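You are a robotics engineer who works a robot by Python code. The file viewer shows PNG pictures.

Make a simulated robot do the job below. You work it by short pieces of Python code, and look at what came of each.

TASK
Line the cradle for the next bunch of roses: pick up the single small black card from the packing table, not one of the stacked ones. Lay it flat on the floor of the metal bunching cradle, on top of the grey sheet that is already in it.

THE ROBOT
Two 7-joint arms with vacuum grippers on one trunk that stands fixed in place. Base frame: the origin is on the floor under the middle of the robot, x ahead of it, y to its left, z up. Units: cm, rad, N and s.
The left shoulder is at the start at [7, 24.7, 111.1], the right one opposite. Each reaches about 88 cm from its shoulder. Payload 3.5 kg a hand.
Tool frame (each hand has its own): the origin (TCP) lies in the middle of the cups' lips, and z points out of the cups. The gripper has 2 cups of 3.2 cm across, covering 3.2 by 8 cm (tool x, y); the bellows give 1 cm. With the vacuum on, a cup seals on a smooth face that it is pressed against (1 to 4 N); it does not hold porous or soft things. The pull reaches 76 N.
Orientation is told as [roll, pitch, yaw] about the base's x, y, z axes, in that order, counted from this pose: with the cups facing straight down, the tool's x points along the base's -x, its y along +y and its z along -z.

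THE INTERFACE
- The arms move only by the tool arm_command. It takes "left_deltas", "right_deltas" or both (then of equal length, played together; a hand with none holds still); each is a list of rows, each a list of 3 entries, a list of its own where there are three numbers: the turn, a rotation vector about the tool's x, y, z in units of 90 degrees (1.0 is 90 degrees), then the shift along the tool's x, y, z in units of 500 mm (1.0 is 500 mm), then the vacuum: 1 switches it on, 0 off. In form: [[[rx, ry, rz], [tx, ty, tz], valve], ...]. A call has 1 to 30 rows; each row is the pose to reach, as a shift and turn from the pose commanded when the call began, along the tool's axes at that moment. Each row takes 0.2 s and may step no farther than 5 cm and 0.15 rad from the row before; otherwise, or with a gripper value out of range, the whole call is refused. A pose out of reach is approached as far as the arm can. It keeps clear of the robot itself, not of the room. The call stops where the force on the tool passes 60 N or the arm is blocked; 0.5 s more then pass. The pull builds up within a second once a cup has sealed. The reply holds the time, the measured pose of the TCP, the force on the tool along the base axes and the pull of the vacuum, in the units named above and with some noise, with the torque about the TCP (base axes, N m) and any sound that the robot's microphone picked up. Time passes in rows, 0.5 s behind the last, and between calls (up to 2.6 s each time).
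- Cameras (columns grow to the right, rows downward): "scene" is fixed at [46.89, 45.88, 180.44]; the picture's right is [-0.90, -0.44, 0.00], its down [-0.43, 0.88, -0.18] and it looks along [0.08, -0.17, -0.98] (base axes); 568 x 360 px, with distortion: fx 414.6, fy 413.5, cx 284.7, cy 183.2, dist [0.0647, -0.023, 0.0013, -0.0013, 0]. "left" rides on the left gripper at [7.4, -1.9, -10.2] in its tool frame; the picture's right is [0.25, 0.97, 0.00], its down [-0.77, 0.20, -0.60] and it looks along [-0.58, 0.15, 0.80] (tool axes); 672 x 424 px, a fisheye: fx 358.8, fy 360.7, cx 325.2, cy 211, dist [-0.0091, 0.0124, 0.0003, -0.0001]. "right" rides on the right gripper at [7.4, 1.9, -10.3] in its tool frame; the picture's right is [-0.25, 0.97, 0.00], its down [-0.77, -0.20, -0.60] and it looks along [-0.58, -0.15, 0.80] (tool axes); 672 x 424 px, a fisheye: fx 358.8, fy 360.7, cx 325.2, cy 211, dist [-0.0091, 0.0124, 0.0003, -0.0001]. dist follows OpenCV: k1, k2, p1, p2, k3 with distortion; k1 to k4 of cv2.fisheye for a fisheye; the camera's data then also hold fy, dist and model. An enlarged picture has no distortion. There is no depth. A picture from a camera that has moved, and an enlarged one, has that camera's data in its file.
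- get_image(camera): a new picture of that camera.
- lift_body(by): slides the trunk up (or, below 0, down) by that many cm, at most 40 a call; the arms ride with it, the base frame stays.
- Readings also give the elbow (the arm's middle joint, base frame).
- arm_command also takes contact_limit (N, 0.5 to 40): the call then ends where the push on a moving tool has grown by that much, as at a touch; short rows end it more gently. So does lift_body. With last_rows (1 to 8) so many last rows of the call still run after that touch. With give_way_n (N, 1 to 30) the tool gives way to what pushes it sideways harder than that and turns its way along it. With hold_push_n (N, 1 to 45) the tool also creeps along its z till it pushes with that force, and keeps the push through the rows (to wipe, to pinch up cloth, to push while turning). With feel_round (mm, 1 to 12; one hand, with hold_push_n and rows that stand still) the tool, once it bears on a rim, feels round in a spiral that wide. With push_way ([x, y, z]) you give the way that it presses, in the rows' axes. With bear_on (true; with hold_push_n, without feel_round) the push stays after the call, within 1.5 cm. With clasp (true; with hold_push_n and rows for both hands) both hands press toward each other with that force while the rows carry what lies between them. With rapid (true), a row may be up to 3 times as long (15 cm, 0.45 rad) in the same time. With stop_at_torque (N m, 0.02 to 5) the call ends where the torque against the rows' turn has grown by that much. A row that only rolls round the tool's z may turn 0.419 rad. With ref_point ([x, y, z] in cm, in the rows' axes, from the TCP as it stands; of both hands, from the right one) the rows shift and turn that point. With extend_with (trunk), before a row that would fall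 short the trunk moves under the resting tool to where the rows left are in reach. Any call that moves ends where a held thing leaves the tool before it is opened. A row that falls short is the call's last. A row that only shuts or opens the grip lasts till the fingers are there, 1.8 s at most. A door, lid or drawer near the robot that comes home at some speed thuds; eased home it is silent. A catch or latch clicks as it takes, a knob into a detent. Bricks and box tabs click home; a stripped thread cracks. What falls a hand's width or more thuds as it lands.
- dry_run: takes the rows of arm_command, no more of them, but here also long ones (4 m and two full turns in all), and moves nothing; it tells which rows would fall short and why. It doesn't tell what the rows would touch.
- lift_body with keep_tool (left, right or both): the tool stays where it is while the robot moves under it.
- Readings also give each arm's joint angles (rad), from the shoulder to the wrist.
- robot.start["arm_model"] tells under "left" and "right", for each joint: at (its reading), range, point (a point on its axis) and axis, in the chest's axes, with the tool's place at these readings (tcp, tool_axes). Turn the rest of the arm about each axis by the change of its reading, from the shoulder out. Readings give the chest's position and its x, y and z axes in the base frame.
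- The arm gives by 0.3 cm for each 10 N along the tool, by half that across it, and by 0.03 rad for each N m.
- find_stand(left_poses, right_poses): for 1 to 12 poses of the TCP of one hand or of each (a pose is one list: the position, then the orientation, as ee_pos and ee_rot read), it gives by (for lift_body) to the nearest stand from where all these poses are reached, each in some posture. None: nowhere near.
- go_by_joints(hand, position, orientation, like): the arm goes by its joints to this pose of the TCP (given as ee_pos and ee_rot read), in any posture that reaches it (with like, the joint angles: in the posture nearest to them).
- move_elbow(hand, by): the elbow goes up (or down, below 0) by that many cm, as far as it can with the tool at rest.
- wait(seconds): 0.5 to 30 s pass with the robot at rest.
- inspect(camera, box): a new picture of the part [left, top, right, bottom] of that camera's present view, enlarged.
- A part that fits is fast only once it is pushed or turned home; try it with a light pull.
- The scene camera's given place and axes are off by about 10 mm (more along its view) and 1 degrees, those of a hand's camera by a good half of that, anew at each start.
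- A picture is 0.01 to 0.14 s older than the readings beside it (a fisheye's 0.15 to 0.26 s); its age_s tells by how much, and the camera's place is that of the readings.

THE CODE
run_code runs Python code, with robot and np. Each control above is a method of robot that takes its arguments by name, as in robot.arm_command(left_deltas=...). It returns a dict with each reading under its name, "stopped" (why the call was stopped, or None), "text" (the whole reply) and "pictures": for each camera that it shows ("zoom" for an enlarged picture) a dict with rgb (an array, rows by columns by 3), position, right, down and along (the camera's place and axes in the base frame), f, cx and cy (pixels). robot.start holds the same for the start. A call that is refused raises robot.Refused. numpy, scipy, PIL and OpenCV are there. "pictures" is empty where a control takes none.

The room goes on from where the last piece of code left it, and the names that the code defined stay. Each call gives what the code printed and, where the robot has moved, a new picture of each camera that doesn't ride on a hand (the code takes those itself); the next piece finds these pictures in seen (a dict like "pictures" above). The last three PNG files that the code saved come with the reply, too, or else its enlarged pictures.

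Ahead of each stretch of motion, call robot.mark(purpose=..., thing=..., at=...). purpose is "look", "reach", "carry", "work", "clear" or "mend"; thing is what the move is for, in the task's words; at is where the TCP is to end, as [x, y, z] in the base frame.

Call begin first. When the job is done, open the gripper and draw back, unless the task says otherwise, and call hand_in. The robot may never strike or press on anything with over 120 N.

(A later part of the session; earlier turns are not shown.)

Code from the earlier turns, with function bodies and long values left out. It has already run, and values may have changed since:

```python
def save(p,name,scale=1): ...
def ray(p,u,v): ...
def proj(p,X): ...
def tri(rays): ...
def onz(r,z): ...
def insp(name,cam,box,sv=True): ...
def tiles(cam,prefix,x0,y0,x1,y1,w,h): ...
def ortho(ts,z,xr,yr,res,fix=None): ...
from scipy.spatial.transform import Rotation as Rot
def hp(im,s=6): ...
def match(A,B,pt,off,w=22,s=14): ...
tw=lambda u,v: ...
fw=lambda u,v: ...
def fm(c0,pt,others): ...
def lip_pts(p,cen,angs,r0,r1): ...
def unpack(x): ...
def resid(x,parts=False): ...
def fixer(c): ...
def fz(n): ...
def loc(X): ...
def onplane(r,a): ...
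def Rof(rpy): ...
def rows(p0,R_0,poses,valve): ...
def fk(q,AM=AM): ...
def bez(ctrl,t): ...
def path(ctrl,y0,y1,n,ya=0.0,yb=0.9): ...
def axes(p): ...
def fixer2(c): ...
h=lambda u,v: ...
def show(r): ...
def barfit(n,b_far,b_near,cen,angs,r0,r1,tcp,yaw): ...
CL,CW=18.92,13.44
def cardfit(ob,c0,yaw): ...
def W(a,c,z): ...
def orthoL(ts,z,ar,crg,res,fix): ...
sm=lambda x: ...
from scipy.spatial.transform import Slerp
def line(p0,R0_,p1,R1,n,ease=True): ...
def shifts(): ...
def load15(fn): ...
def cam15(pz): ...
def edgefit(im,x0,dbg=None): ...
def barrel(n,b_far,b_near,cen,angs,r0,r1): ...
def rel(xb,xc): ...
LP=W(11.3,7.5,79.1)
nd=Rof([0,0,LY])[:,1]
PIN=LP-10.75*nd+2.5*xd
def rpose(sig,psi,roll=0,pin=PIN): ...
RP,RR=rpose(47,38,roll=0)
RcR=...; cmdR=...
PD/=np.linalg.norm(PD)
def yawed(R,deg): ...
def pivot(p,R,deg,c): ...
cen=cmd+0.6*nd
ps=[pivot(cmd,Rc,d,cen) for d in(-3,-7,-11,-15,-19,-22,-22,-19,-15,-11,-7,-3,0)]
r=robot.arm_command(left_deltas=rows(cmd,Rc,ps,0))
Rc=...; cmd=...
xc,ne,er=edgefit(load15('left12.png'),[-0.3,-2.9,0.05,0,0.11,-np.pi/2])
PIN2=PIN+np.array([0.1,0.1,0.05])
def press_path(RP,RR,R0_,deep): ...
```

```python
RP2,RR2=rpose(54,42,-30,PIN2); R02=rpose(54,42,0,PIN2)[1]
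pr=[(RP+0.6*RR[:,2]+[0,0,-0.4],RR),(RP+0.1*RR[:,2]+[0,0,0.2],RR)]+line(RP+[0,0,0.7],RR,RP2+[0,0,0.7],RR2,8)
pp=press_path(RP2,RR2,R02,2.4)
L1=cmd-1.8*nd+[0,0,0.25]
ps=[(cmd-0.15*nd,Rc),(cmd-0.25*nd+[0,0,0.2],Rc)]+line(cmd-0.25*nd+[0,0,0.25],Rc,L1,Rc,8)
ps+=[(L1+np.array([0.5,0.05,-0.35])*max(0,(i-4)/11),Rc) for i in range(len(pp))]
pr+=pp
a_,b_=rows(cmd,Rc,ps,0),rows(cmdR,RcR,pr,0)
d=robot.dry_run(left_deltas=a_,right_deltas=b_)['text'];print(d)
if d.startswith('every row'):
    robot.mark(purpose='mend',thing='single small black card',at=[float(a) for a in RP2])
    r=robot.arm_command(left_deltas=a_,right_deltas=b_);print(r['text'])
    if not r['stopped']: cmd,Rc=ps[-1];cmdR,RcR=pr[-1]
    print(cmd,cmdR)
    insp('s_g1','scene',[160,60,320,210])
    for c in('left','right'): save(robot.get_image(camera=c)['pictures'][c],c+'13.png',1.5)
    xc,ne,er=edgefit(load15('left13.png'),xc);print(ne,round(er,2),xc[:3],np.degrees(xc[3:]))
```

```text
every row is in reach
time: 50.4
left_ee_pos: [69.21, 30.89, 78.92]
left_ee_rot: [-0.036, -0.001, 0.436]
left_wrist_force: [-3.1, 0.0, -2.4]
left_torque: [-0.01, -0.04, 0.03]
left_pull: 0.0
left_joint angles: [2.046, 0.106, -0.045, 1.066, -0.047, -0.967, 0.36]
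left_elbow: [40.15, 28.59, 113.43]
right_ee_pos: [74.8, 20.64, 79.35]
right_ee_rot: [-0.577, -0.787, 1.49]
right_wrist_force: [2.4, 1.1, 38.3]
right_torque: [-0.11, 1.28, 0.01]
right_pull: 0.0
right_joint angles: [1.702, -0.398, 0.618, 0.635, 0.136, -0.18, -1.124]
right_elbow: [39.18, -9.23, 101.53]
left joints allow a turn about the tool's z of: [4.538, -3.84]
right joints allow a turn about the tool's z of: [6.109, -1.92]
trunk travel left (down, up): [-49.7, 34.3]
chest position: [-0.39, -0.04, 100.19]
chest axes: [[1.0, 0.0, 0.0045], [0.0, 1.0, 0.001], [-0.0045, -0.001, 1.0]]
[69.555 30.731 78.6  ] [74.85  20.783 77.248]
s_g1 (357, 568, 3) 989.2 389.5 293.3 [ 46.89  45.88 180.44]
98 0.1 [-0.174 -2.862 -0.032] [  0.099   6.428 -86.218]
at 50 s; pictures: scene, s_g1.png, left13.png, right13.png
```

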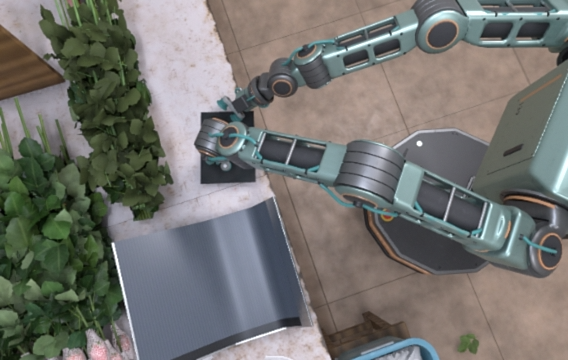

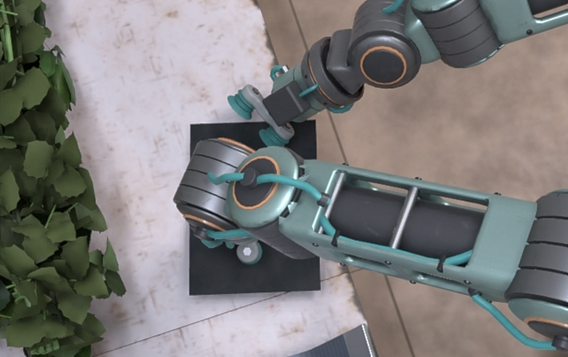

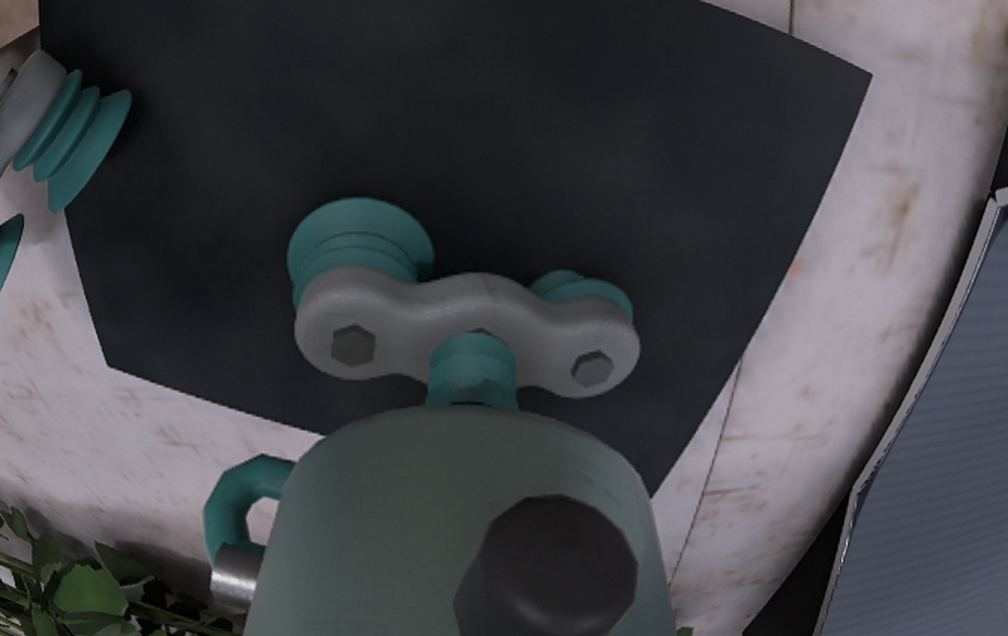

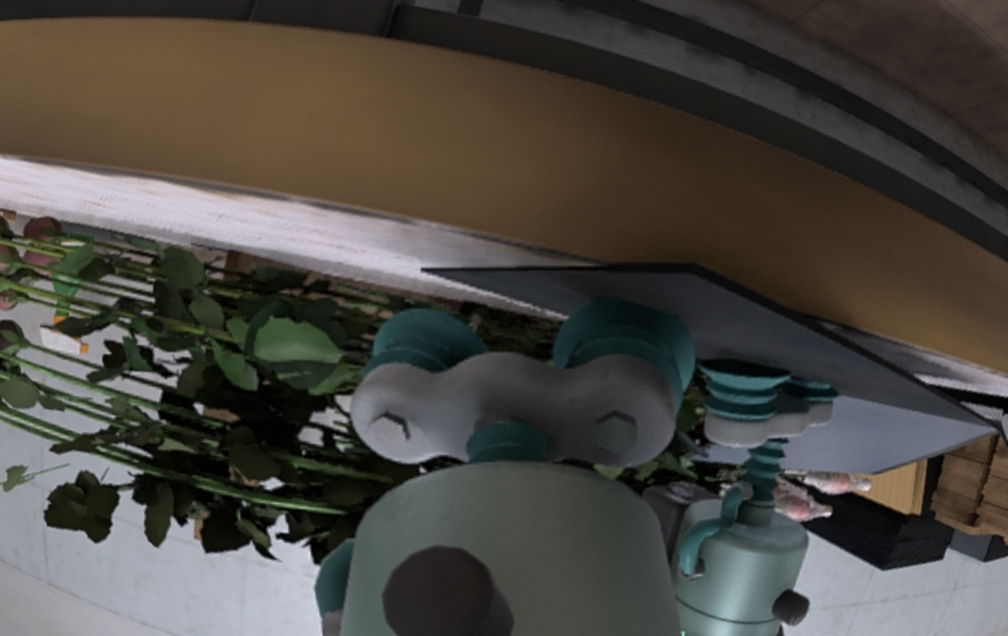

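```python
PD=np.array([-0.27,0.963,0])
def wig(degs,advs):
    return [pivot(cmd+PD*a,Rc,d,cmd+PD*a+0.9*nd) for d,a in zip(degs,advs)]
degs=[-1,-4,-9,-14,-19,-24,-28,-30,-28,-24,-19,-14,-9,-4,0]
advs=np.array([0.25,0.5,0.7,0.88,1.02,1.16,1.27,1.32,1.34,1.42,1.55,1.68,1.8,1.92,2.0])
ps=wig(degs,advs)
robot.mark(purpose='mend',thing='single small black card',at=[float(a) for a in cmd+8*PD])
r=robot.arm_command(left_deltas=rows(cmd,Rc,ps,0));print(r['text'])
if not r['stopped']: cmd,Rc=ps[-1]
insp('s_g1','scene',[160,60,320,210])
for c in('left','right'): save(robot.get_image(camera=c)['pictures'][c],c+'14.png',1.5)
for dy in(0,-0.6,-1.2):
    xc_,ne,er=edgefit(load15('left14.png'),xc+[0,dy,0,0,0,0]);print(ne,round(er,2),xc_[:3],np.degrees(xc_[3:]))
```

```text
time: 53.9
left_ee_pos: [68.96, 31.61, 78.92]
left_ee_rot: [-0.032, -0.013, 0.415]
left_wrist_force: [7.4, -22.8, -3.7]
left_torque: [0.37, 0.06, -0.27]
left_pull: 0.1
left_joint angles: [2.056, 0.112, -0.061, 1.084, -0.052, -0.951, 0.33]
left_elbow: [39.67, 29.0, 113.9]
right_ee_pos: [74.7, 20.93, 79.26]
right_ee_rot: [-0.57, -0.795, 1.479]
right_wrist_force: [-1.1, 11.8, 39.6]
right_torque: [0.03, 1.35, -0.35]
right_pull: 0.0
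right_joint angles: [1.703, -0.405, 0.621, 0.635, 0.145, -0.175, -1.114]
right_elbow: [39.51, -8.96, 101.71]
left joints allow a turn about the tool's z of: [4.363, -3.84]
trunk travel left (down, up): [-49.7, 34.3]
chest position: [-0.44, -0.25, 100.09]
chest axes: [[1.0, 0.0, 0.0036], [0.0, 1.0, 0.0026], [-0.0036, -0.0026, 1.0]]
s_g1 (357, 568, 3) 989.2 389.5 293.3 [ 46.89  45.88 180.44]
95 0.15 [-0.281 -3.273 -0.065] [ -0.382   6.014 -84.881]
95 0.14 [-0.278 -3.285 -0.061] [ -0.397   6.09  -84.893]
95 0.15 [-0.271 -3.303 -0.054] [ -0.378   6.229 -84.864]
at 54 s; pictures: scene, s_g1.png, left14.png, right14.png
```

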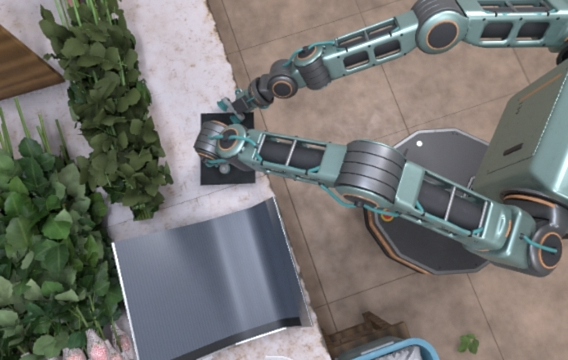

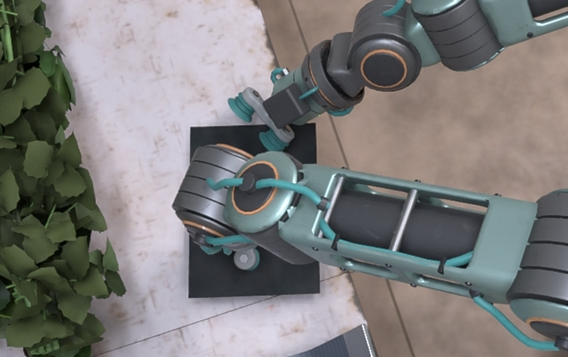

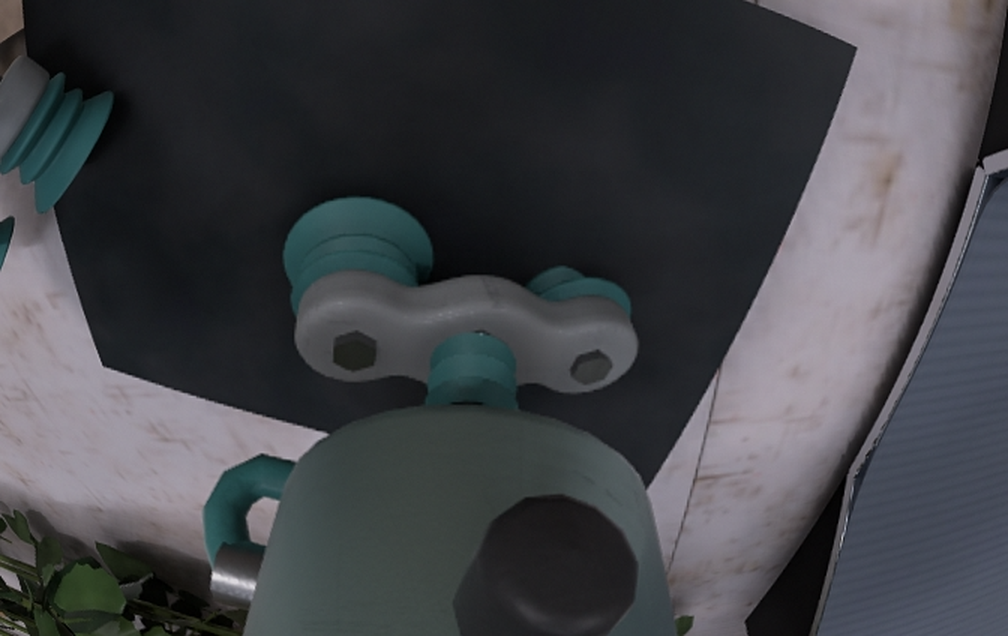

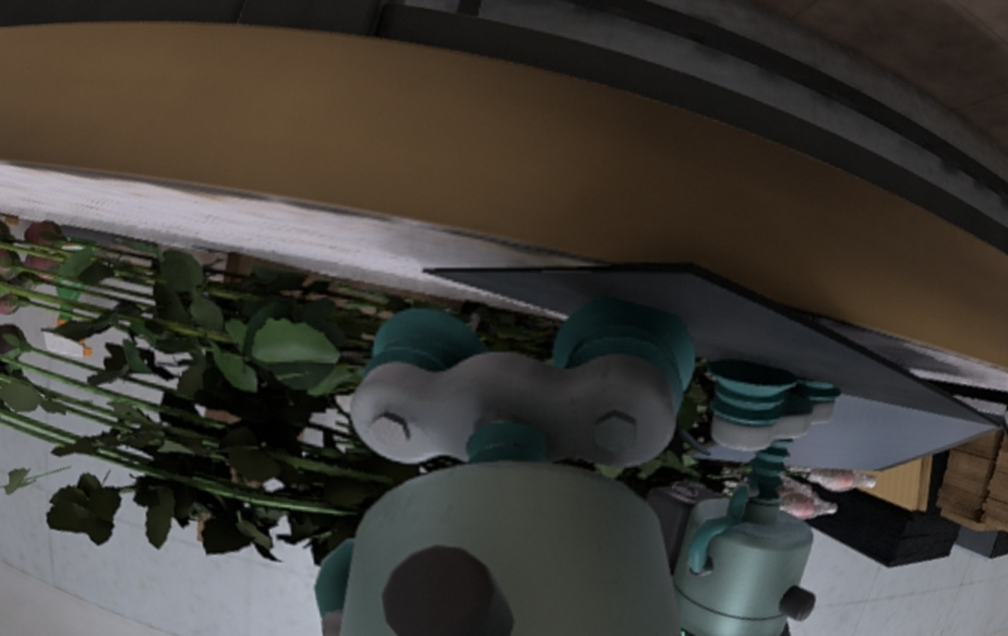

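```python
degs=[-4,-9,-14,-19,-24,-28,-30,-28,-24,-19,-14,-9,-4,0]
advs=np.array([0.1,0.27,0.46,0.64,0.8,0.93,0.99,1.0,1.06,1.2,1.36,1.52,1.68,1.8])
ps=wig(degs,advs)
r=robot.arm_command(left_deltas=rows(cmd,Rc,ps,0));print(r['text'])
if not r['stopped']: cmd,Rc=ps[-1]
insp('s_g1','scene',[160,60,320,210])
for c in('left','right'): save(robot.get_image(camera=c)['pictures'][c],c+'15.png',1.5)
for dy in(-0.6,-1.2,-1.8):
    xc_,ne,er=edgefit(load15('left15.png'),np.r_[-0.28,-3.28+dy,-0.06,0,0.105,-1.48]);print(ne,round(er,2),xc_[:3],np.degrees(xc_[3:]))
```

```text
time: 57.0
left_ee_pos: [68.7, 33.14, 78.96]
left_ee_rot: [-0.031, -0.013, 0.409]
left_wrist_force: [10.5, -33.1, -0.8]
left_torque: [0.55, 0.16, -0.12]
left_pull: 0.2
left_joint angles: [2.063, 0.119, -0.12, 1.094, -0.138, -0.946, 0.361]
left_elbow: [39.8, 28.93, 114.02]
right_ee_pos: [74.45, 21.23, 79.37]
right_ee_rot: [-0.568, -0.802, 1.472]
right_wrist_force: [-2.1, 20.7, 40.2]
right_torque: [0.14, 1.34, -0.72]
right_pull: 0.0
right_joint angles: [1.703, -0.41, 0.625, 0.632, 0.15, -0.171, -1.107]
right_elbow: [39.05, -8.57, 101.71]
left joints allow a turn about the tool's z of: [4.363, -3.84]
trunk travel left (down, up): [-49.7, 34.3]
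chest position: [-0.3, -0.18, 100.04]
chest axes: [[1.0, -0.0003, 0.0037], [0.0003, 1.0, 0.003], [-0.0037, -0.003, 1.0]]
s_g1 (357, 568, 3) 989.2 389.5 293.3 [ 46.89  45.88 180.44]
82 0.11 [-0.311 -4.304 -0.144] [ -0.439   6.456 -83.62 ]
82 0.12 [-0.315 -4.303 -0.145] [ -0.409   6.457 -83.617]
57 0.11 [-0.332 -4.274 -0.169] [ -0.294   6.218 -83.554]
at 57 s; pictures: scene, s_g1.png, left15.png, right15.png
```

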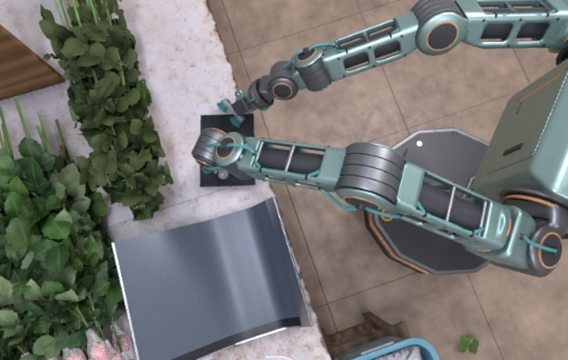

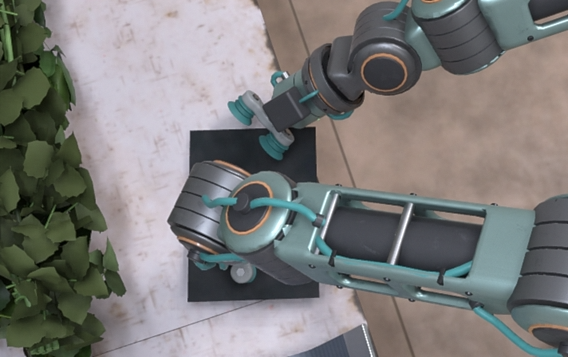

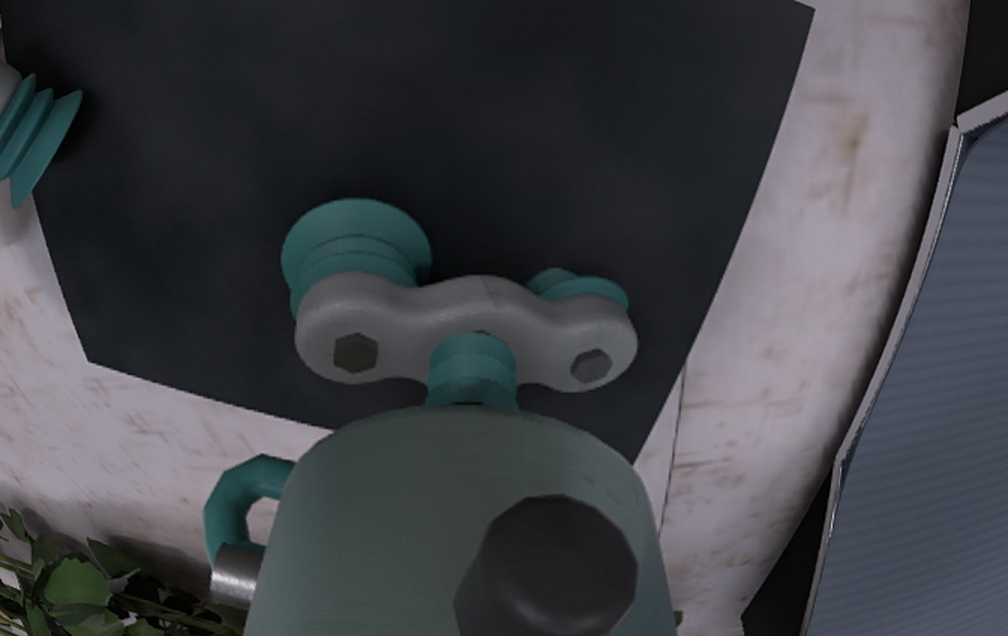

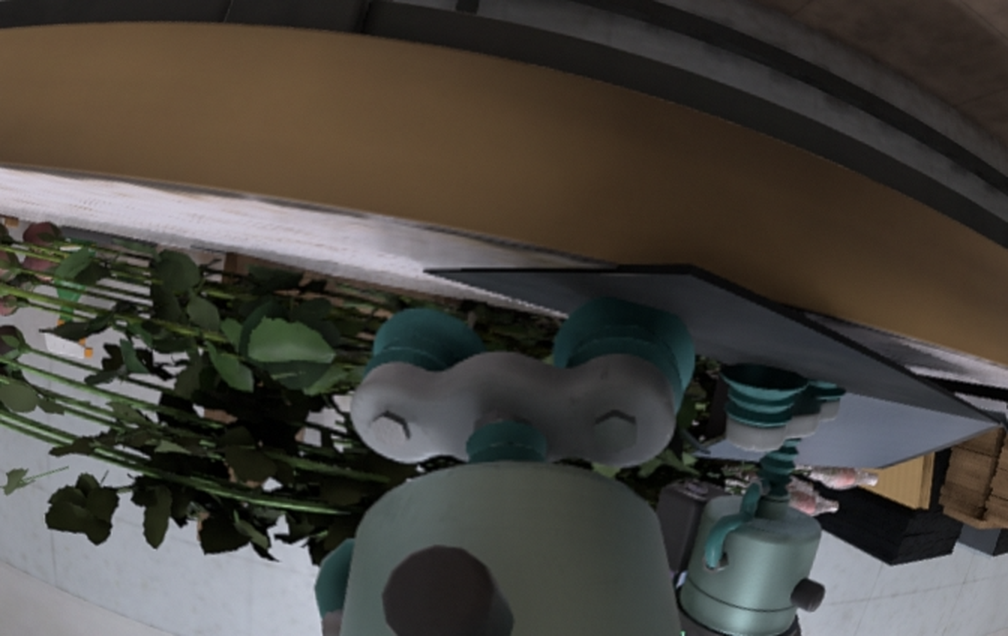

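```python
ps=wig(degs,advs*1.7/1.8)
r=robot.arm_command(left_deltas=rows(cmd,Rc,ps,0));print(r['text'])
if not r['stopped']: cmd,Rc=ps[-1]
print(cmd,loc(cmd))
insp('s_g1','scene',[160,60,320,210])
for c in('left','right'): save(robot.get_image(camera=c)['pictures'][c],c+'16.png',1.5)
for dy in(-1.2,-1.8,-2.6):
  try:
    xc_,ne,er=edgefit(load15('left16.png'),np.r_[-0.31,-4.3+dy,-0.2,0,0.11,-1.46]);print(ne,round(er,2),xc_[:3],np.degrees(xc_[3:]))
  except Exception as e: print(e)
```

```text
time: 60.1
left_ee_pos: [68.18, 34.78, 79.04]
left_ee_rot: [-0.022, -0.01, 0.411]
left_wrist_force: [8.9, -31.0, -1.8]
left_torque: [0.51, 0.12, -0.13]
left_pull: 0.2
left_joint angles: [2.066, 0.14, -0.136, 1.098, -0.134, -0.949, 0.335]
left_elbow: [39.62, 29.91, 114.01]
right_ee_pos: [74.4, 21.27, 79.32]
right_ee_rot: [-0.568, -0.8, 1.47]
right_wrist_force: [-4.0, 20.0, 38.9]
right_torque: [0.13, 1.34, -0.65]
right_pull: 0.1
right_joint angles: [1.703, -0.41, 0.625, 0.634, 0.15, -0.169, -1.107]
right_elbow: [39.05, -8.57, 101.71]
left joints allow a turn about the tool's z of: [4.363, -3.84]
trunk travel left (down, up): [-49.7, 34.3]
chest position: [-0.31, -0.16, 100.04]
chest axes: [[1.0, -0.0001, 0.0038], [0.0001, 1.0, 0.0028], [-0.0038, -0.0028, 1.0]]
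[68.07  36.028 78.6  ] [ 7.663 10.494 78.6  ]
s_g1 (357, 568, 3) 989.2 389.5 293.3 [ 46.89  45.88 180.44]
67 0.1 [-0.488 -5.611 -0.284] [ -0.235   5.96  -83.708]
67 0.13 [-0.496 -5.622 -0.274] [ -0.222   6.06  -83.676]
50 0.12 [-1.743 -6.683  0.229] [  5.439  12.388 -75.587]
at 60 s; pictures: scene, s_g1.png, left16.png, right16.png
```

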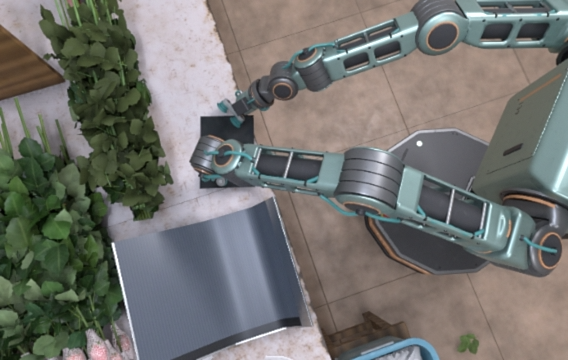

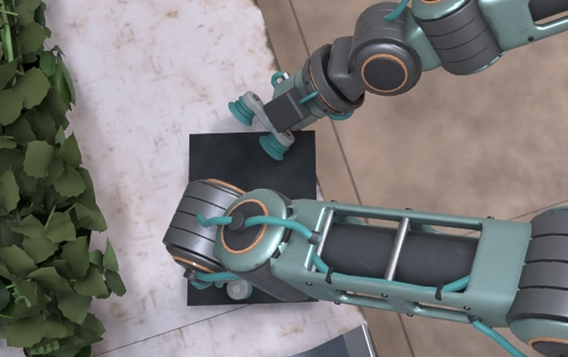

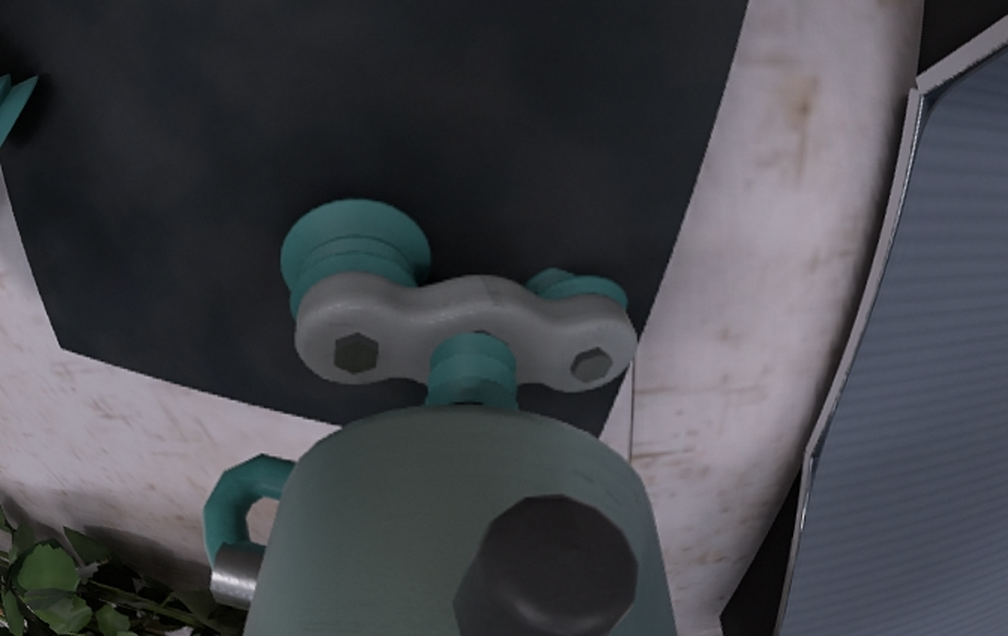

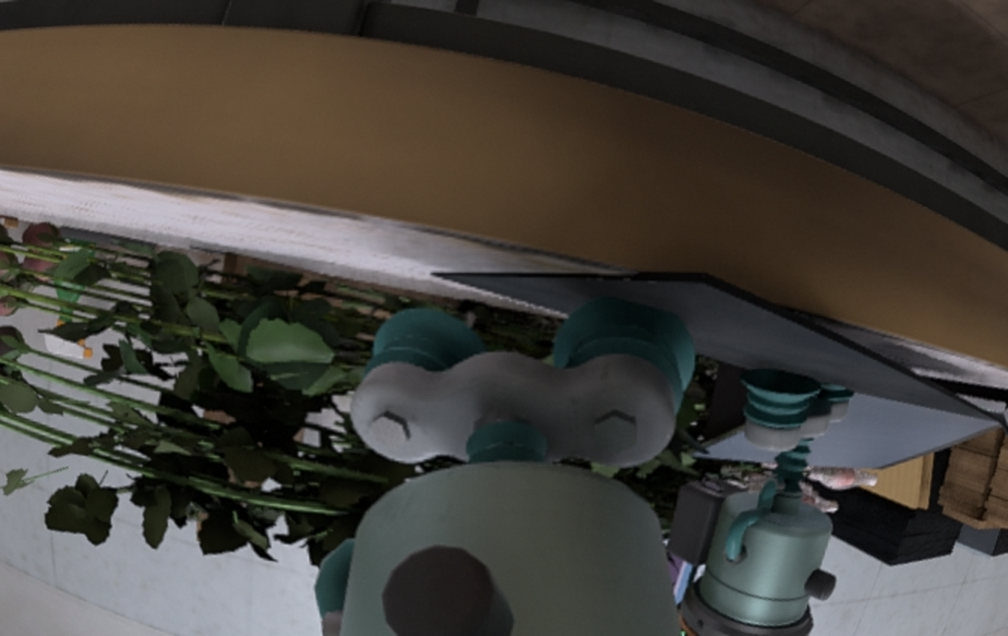

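```python
ps=wig(degs,advs*1.3/1.8)
r=robot.arm_command(left_deltas=rows(cmd,Rc,ps,0));print(r['text'])
if not r['stopped']: cmd,Rc=ps[-1]
print(cmd,loc(cmd))
insp('s_g1','scene',[160,60,320,210])
for c in('left','right'): save(robot.get_image(camera=c)['pictures'][c],c+'17.png',1.5)
for dy in(-1.2,-1.8,-2.6):
  try:
    xc_,ne,er=edgefit(load15('left17.png'),np.r_[-0.5,-5.6+dy,-0.35,0,0.105,-1.46]);print(ne,round(er,2),xc_[:3],np.degrees(xc_[3:]))
  except Exception as e: print(e)
```

```text
time: 63.3
left_ee_pos: [67.59, 36.1, 78.94]
left_ee_rot: [-0.036, -0.009, 0.414]
left_wrist_force: [6.3, -27.7, -1.0]
left_torque: [0.35, 0.06, 0.03]
left_pull: 0.0
left_joint angles: [2.077, 0.164, -0.145, 1.114, -0.136, -0.941, 0.311]
left_elbow: [39.31, 30.86, 114.68]
right_ee_pos: [74.46, 21.38, 79.24]
right_ee_rot: [-0.569, -0.799, 1.472]
right_wrist_force: [-3.3, 18.9, 38.4]
right_torque: [0.1, 1.31, -0.67]
right_pull: 0.0
right_joint angles: [1.702, -0.41, 0.625, 0.634, 0.148, -0.169, -1.107]
right_elbow: [39.46, -8.68, 101.65]
left joints allow a turn about the tool's z of: [4.363, -3.84]
trunk travel left (down, up): [-49.7, 34.3]
chest position: [-0.35, -0.14, 100.04]
chest axes: [[1.0, 0.0, 0.0042], [0.0, 1.0, 0.0025], [-0.0042, -0.0025, 1.0]]
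[67.719 37.28  78.6  ] [ 6.529 11.13  78.6  ]
s_g1 (357, 568, 3) 989.2 389.5 293.3 [ 46.89  45.88 180.44]
55 0.16 [-0.762 -6.851 -0.385] [ -0.566   5.942 -85.02 ]
43 0.17 [-1.008 -7.321 -0.364] [  1.237   7.995 -82.626]
31 0.15 [-0.416 -8.199 -0.372] [ -3.515   4.905 -86.419]
at 63 s; pictures: scene, s_g1.png, left17.png, right17.png
```

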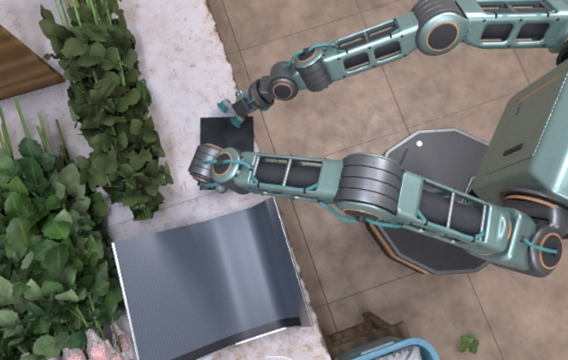

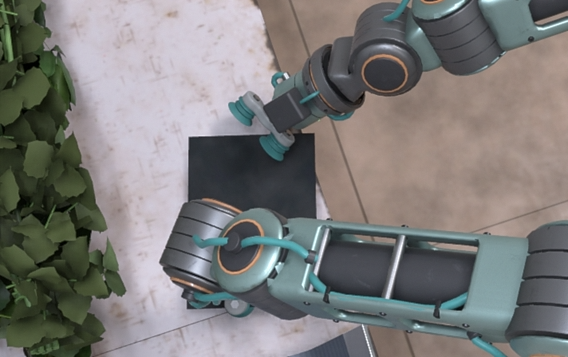

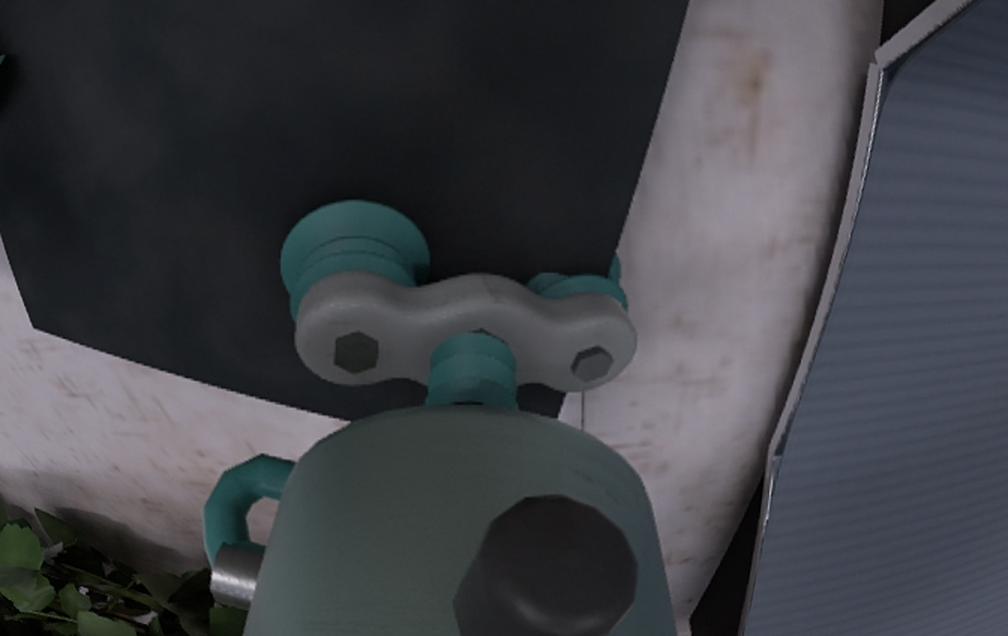

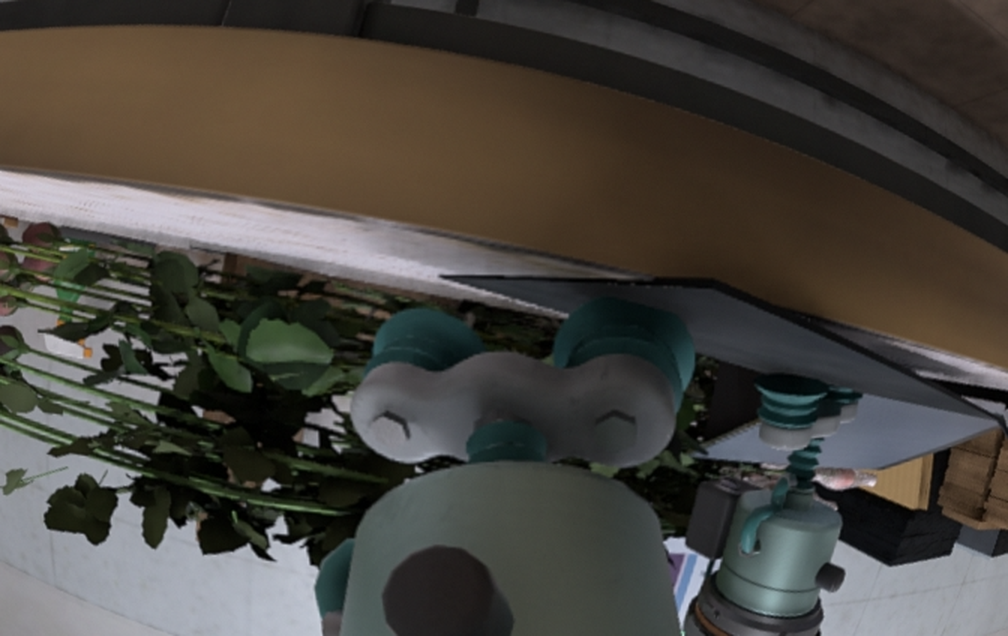

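```python
ps=wig(degs,advs*1.9/1.8)
r=robot.arm_command(left_deltas=rows(cmd,Rc,ps,0));print(r['text'])
if not r['stopped']: cmd,Rc=ps[-1]
print(cmd,loc(cmd))
insp('s_g1','scene',[160,70,320,220])
for c in('left','right'): save(robot.get_image(camera=c)['pictures'][c],c+'18.png',1.5)
```

```text
time: 66.7
left_ee_pos: [66.77, 39.36, 78.87]
left_ee_rot: [-0.036, -0.002, 0.432]
left_wrist_force: [-0.2, -0.6, 1.3]
left_torque: [-0.04, 0.01, 0.01]
left_pull: 0.0
left_joint angles: [2.082, 0.209, -0.166, 1.115, -0.136, -0.948, 0.281]
left_elbow: [38.57, 32.47, 114.32]
right_ee_pos: [74.42, 21.22, 79.22]
right_ee_rot: [-0.576, -0.79, 1.482]
right_wrist_force: [-4.7, 9.7, 36.3]
right_torque: [-0.02, 1.22, -0.34]
right_pull: 0.1
right_joint angles: [1.709, -0.401, 0.621, 0.649, 0.145, -0.166, -1.112]
right_elbow: [39.13, -9.26, 101.87]
left joints allow a turn about the tool's z of: [4.363, -3.84]
trunk travel left (down, up): [-49.7, 34.3]
chest position: [-0.35, 0.04, 100.07]
chest axes: [[1.0, 0.0019, 0.0046], [-0.0019, 1.0, -0.0002], [-0.0046, 0.0002, 1.0]]
[67.206 39.109 78.6  ] [ 4.871 12.059 78.6  ]
s_g1 (357, 568, 3) 988.7 389.4 269.5 [ 46.89  45.88 180.44]
at 67 s; pictures: scene, s_g1.png, left18.png, right18.png
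```

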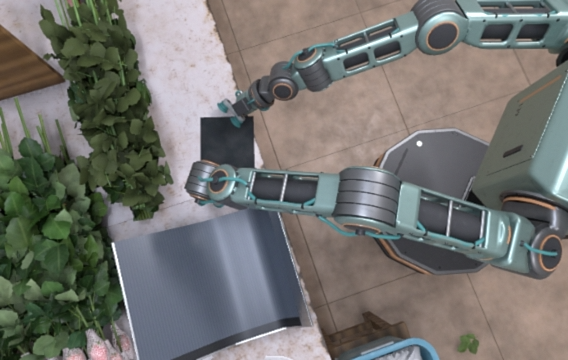

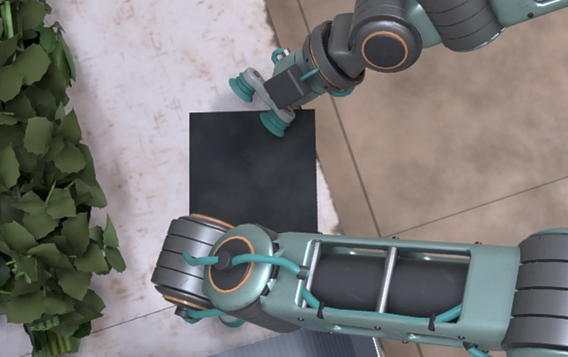

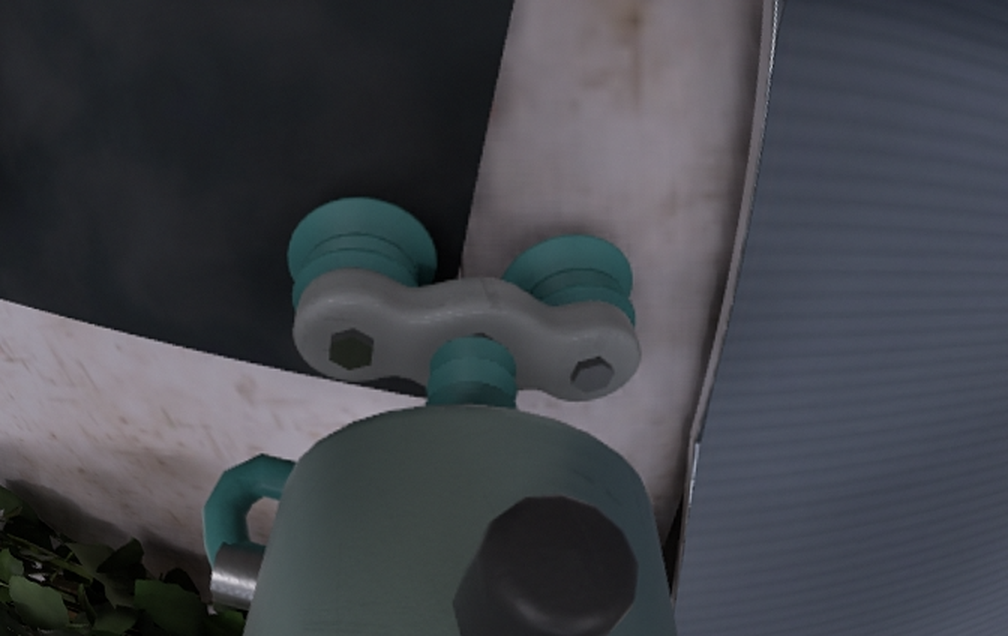

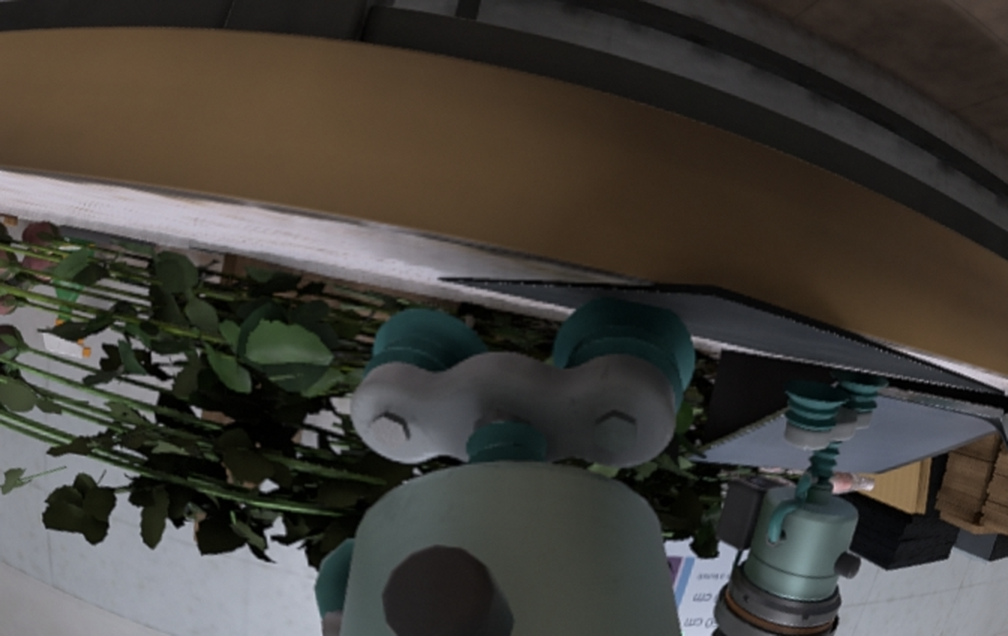

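```python
Cc=onz(ray(fz('s_g1'),189,112),78.18); Dc=onz(ray(fz('s_g1'),314.5,109.5),78.18)
sx=(Cc-Dc)/np.linalg.norm(Cc-Dc); n2=np.array([-sx[1],sx[0],0]); CC2=(Cc+Dc)/2+n2*CL/2; Y2=np.arctan2(sx[1],sx[0]); print(Cc,Dc,CC2,np.degrees(Y2))
HV=CC2+[0.2,-0.3,3.0]
RHOME=np.array([53.3,4.85,99.85])
sh=R02@np.array([-0.1,-0.46,1.68])
pr=[(RP2+sh+[-0.15,0.3,-1.6],RR2),(RP2+sh+[-0.25,0.5,-0.6],RR2),(RP2+0.5*sh+[-0.25,0.5,0],RR2),(RP2+[-0.25,0.5,0.8],RR2)]
S=Slerp([0,1],Rot.from_matrix([RR2,Rof([0,0,0])])); q0=pr[-1][0]; m=16
for i in range(1,m+1):
    v=0.75*float(sm(i/m))+0.25*(1-(1-i/m)**2); pr.append((bez([q0,q0+[-6,-8,8],RHOME],v),S(min(v,1)).as_matrix()))
S=Slerp([0,1],Rot.from_matrix([Rc,Rof([0,0,Y2])]))
pp_=path([cmd,cmd+[-0.3,0,3.5],HV+[0,3,0.6],HV],0,0,14)
ps=[(cmd+[0,0,0.3],Rc),(cmd+[0,0,0.6],Rc)]+[(p+[0,0,0.6*(1-(i+1)/14)],S(float(sm((i+1)/14))).as_matrix()) for i,(p,_) in enumerate(pp_)]
ps+=[ps[-1]]*(len(pr)-len(ps))
a_,b_=rows(cmd,Rc,ps,0),rows(cmdR,RcR,pr,0)
d=robot.dry_run(left_deltas=a_,right_deltas=b_)['text'];print(d)
if d.startswith('every row'):
    robot.mark(purpose='mend',thing='single small black card',at=[float(a) for a in HV])
    r=robot.arm_command(left_deltas=a_,right_deltas=b_);print(r['text'])
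    if not r['stopped']: cmd,Rc=ps[-1];cmdR,RcR=pr[-1]
    print(cmd)
    insp('s_g1','scene',[160,70,320,220])
    for c in('left','right'): save(robot.get_image(camera=c)['pictures'][c],c+'19.png',1.5)
    xc,ne,er=edgefit(load15('left19.png'),[0,0,-3,0,0,-np.pi/2]);print(ne,round(er,2),xc[:3],np.degrees(xc[3:]))
```

```text
[80.185 24.201 78.18 ] [68.27  17.977 78.18 ] [69.848 29.474 78.18 ] 27.579287666677953
every row is in reach
time: 71.2
left_ee_pos: [70.12, 29.27, 81.1]
left_ee_rot: [-0.004, 0.004, 0.479]
left_wrist_force: [-0.3, -0.3, 1.0]
left_torque: [-0.02, 0.0, 0.0]
left_pull: 0.0
left_joint angles: [2.07, 0.061, -0.054, 1.026, -0.045, -1.044, 0.44]
left_elbow: [39.59, 27.07, 114.34]
right_ee_pos: [53.29, 4.91, 99.9]
right_ee_rot: [0.001, 0.003, 0.0]
right_wrist_force: [0.5, 0.5, -0.6]
right_torque: [0.0, 0.02, -0.01]
right_pull: 0.1
right_joint angles: [2.4, -0.239, 0.97, 1.112, 1.244, -1.066, -0.295]
right_elbow: [31.19, -13.45, 124.17]
left joints allow a turn about the tool's z of: [4.712, -3.84]
right joints allow a turn about the tool's z of: [3.316, -2.094]
trunk travel left (down, up): [-49.7, 34.3]
chest position: [0.09, 0.01, 100.01]
chest axes: [[1.0, 0.0, -0.0003], [0.0, 1.0, 0.0001], [0.0003, -0.0001, 1.0]]
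[70.048 29.174 81.18 ]
s_g1 (357, 568, 3) 988.7 389.4 269.5 [ 46.89  45.88 180.44]
120 0.13 [-0.201  0.239 -2.943] [  0.076   0.082 -89.107]
at 71 s; pictures: scene, s_g1.png, left19.png, right19.png
```

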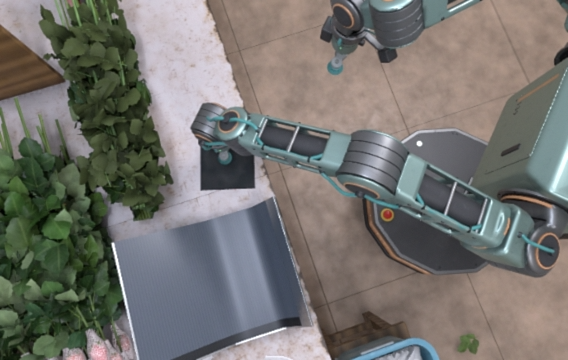

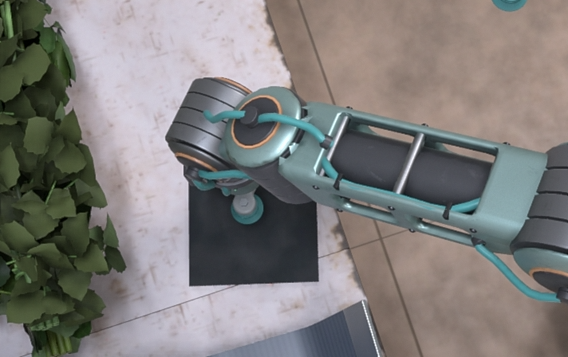

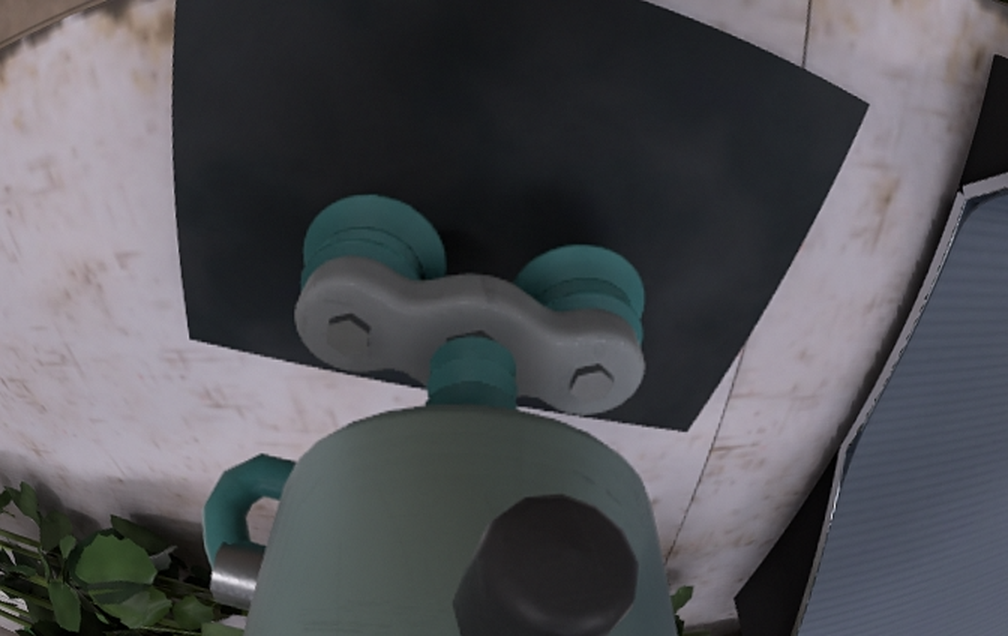

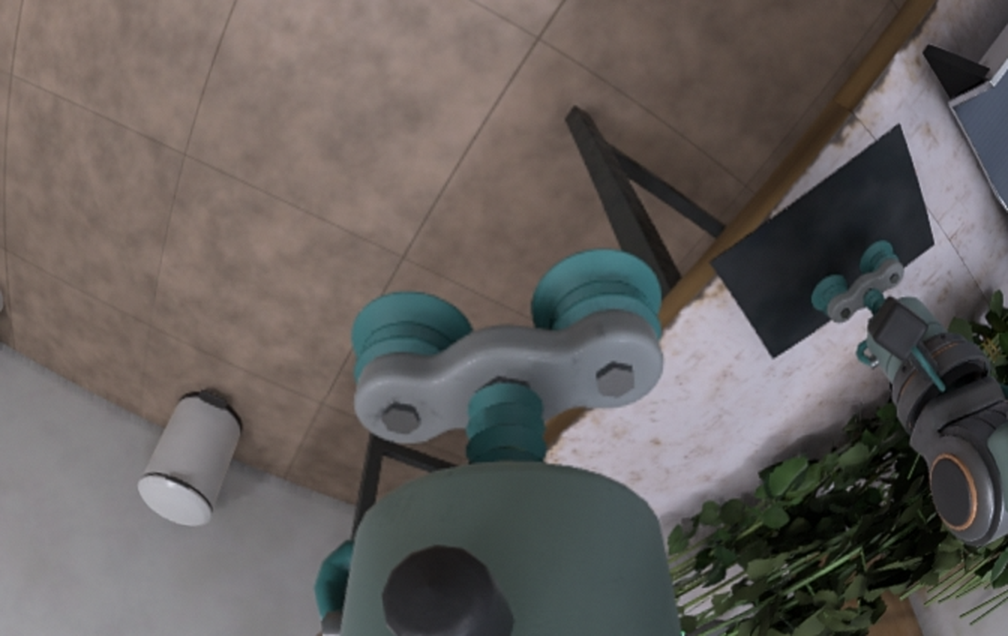

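```python
Rz=Rot.from_euler('z',Y2).as_matrix(); dxy=Rz@np.array([xc[0],xc[1],0])
zs=[80.7,80.2,79.7,79.2,78.8,78.5,78.3,78.15,78.0,77.87,77.75,77.65]
ps=[(np.r_[(cmd+dxy*min(1,(i+1)/4))[:2],z],Rc) for i,z in enumerate(zs)]
robot.mark(purpose='reach',thing='single small black card',at=[float(ps[-1][0][0]),float(ps[-1][0][1]),78.0])
r=robot.arm_command(left_deltas=rows(cmd,Rc,ps,0),contact_limit=7);show(r)
if not r['stopped']: cmd,Rc=ps[-1]
print(cmd)
save(robot.get_image(camera='left')['pictures']['left'],'left20.png',1.5)
xc,ne,er=edgefit(load15('left20.png'),[0,0,0.3,0,0,-np.pi/2]);print(ne,round(er,2),xc[:3],np.degrees(xc[3:]))
insp('s_cradle2','scene',[95,190,335,360])
insp('r_cr2','right',[590,10,672,150])
```

```text
time: 73.9
left_ee_pos: [69.69, 29.38, 77.76]
left_ee_rot: [-0.004, 0.002, 0.479]
left_wrist_force: [-0.9, 0.2, 1.8]
left_torque: [0.0, -0.02, -0.03]
left_pull: 0.1
left_joint angles: [2.025, 0.063, -0.052, 1.045, -0.044, -0.977, 0.436]
left_elbow: [40.19, 27.19, 112.36]
[69.759 29.293 77.65 ]
131 0.14 [ 0.05 -0.    0.37] [  0.044   0.11  -89.102]
s_cradle2 (357, 568, 3) 880.1 429.0 -14.1 [ 46.89  45.88 180.44]
r_cr2 (672, 672, 3) 830.1 -765.9 838.0 [ 45.92   6.81 110.21]
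at 74 s; pictures: scene, left20.png, s_cradle2.png, r_cr2.png
```

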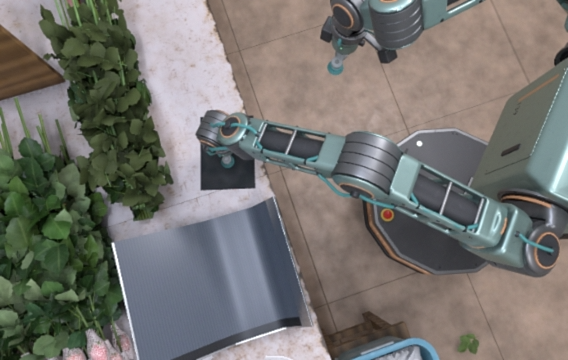

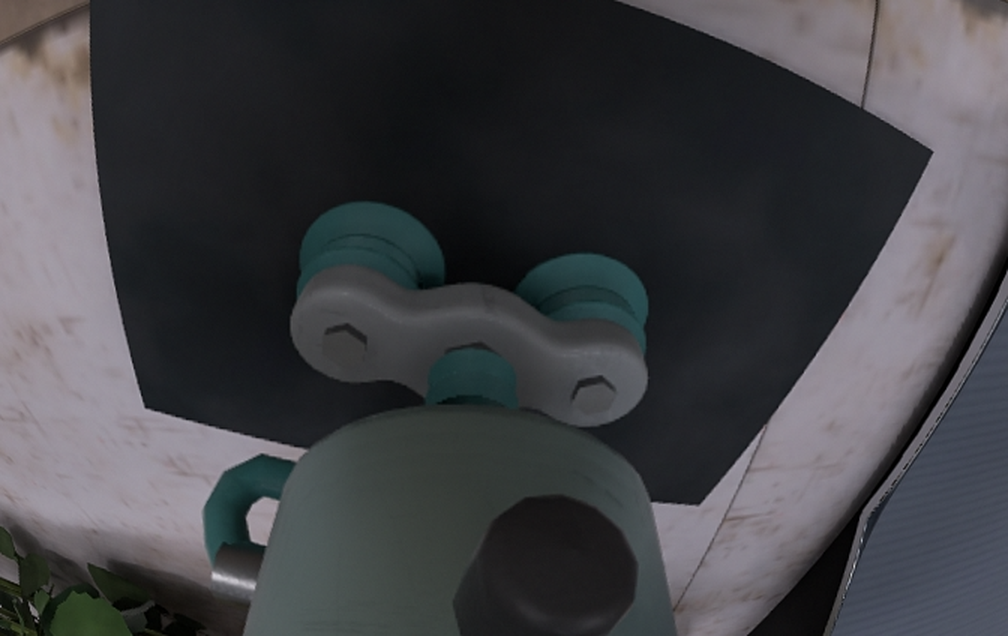

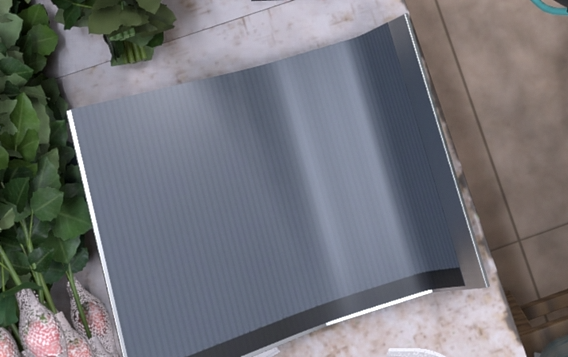

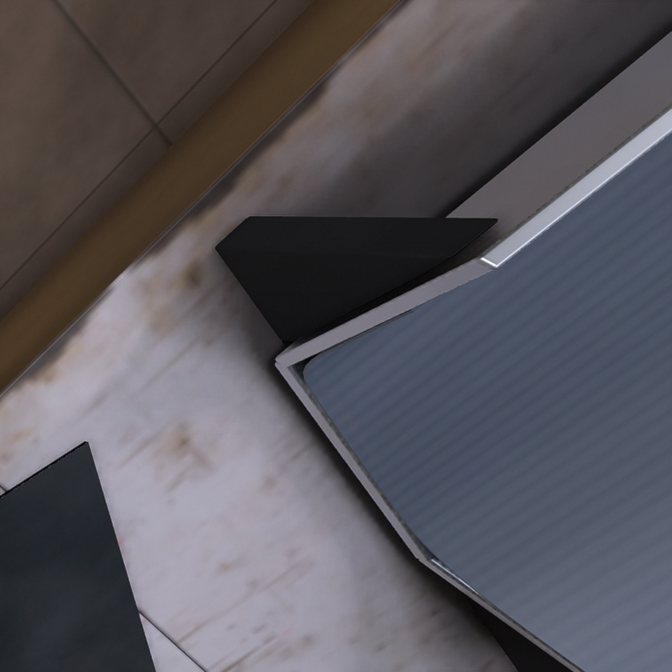

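```python
r=robot.arm_command(left_deltas=[[[0,0,0],[0,0,0],1]]*4);show(r)
save(robot.get_image(camera='left')['pictures']['left'],'left21.png',1.5)
xc,ne,er=edgefit(load15('left21.png'),[0,0,0.3,0,0,-np.pi/2]);print(ne,round(er,2),xc[:3],np.degrees(xc[3:]))
insp('r_g21','right',[460,70,640,260])
N1b=onz(ray(fz('s_cradle2'),405.5,14.5),86.52);N2b=onz(ray(fz('s_cradle2'),487,287),86.52);F1b=onz(ray(fz('s_cradle2'),67,111),88.86)
print(loc(N1b),loc(N2b),loc(F1b),loc(onz(ray(fz('r_cr2'),496,266),86.52)))
print('floor',[loc(onz(ray(fz('r_cr2'),*uv),79.22)) for uv in((287,364),(425,559))],[loc(onz(ray(fz('s_cradle2'),*uv),79.22)) for uv in((432,291.5),(327,325))])
print(np.degrees(np.arctan2(*(N1b-N2b)[[1,0]])),np.degrees(np.arctan2(*(F1b-N1b)[[1,0]]))-90)
```

```text
time: 75.3
left_ee_pos: [69.69, 29.38, 77.73]
left_ee_rot: [-0.004, 0.002, 0.479]
left_wrist_force: [0.7, 0.5, 2.5]
left_mean force: [0.09, -0.08, 2.39]
left_torque: [-0.01, -0.03, 0.01]
left_pull: 15.1
left_joint angles: [2.025, 0.063, -0.052, 1.045, -0.044, -0.977, 0.436]
left_elbow: [40.19, 27.19, 112.36]
131 0.13 [ 0.05  -0.001  0.466] [  0.029   0.123 -89.095]
r_g21 (672, 672, 3) 744.2 -295.8 481.5 [ 45.92   6.81 110.21]
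[-1.998 -0.147 86.52 ] [-31.211   0.905  86.52 ] [-0.674 35.789 88.86 ] [-1.665 -0.205 86.52 ]
floor [array([-1.447,  5.352, 79.22 ]), array([-0.982, 17.236, 79.22 ])] [array([-30.973,   6.614,  79.22 ]), array([-30.569,  18.542,  79.22 ])]
-47.128066878168966 -47.17551245896113
at 75 s; pictures: scene, left21.png, r_g21.png
```

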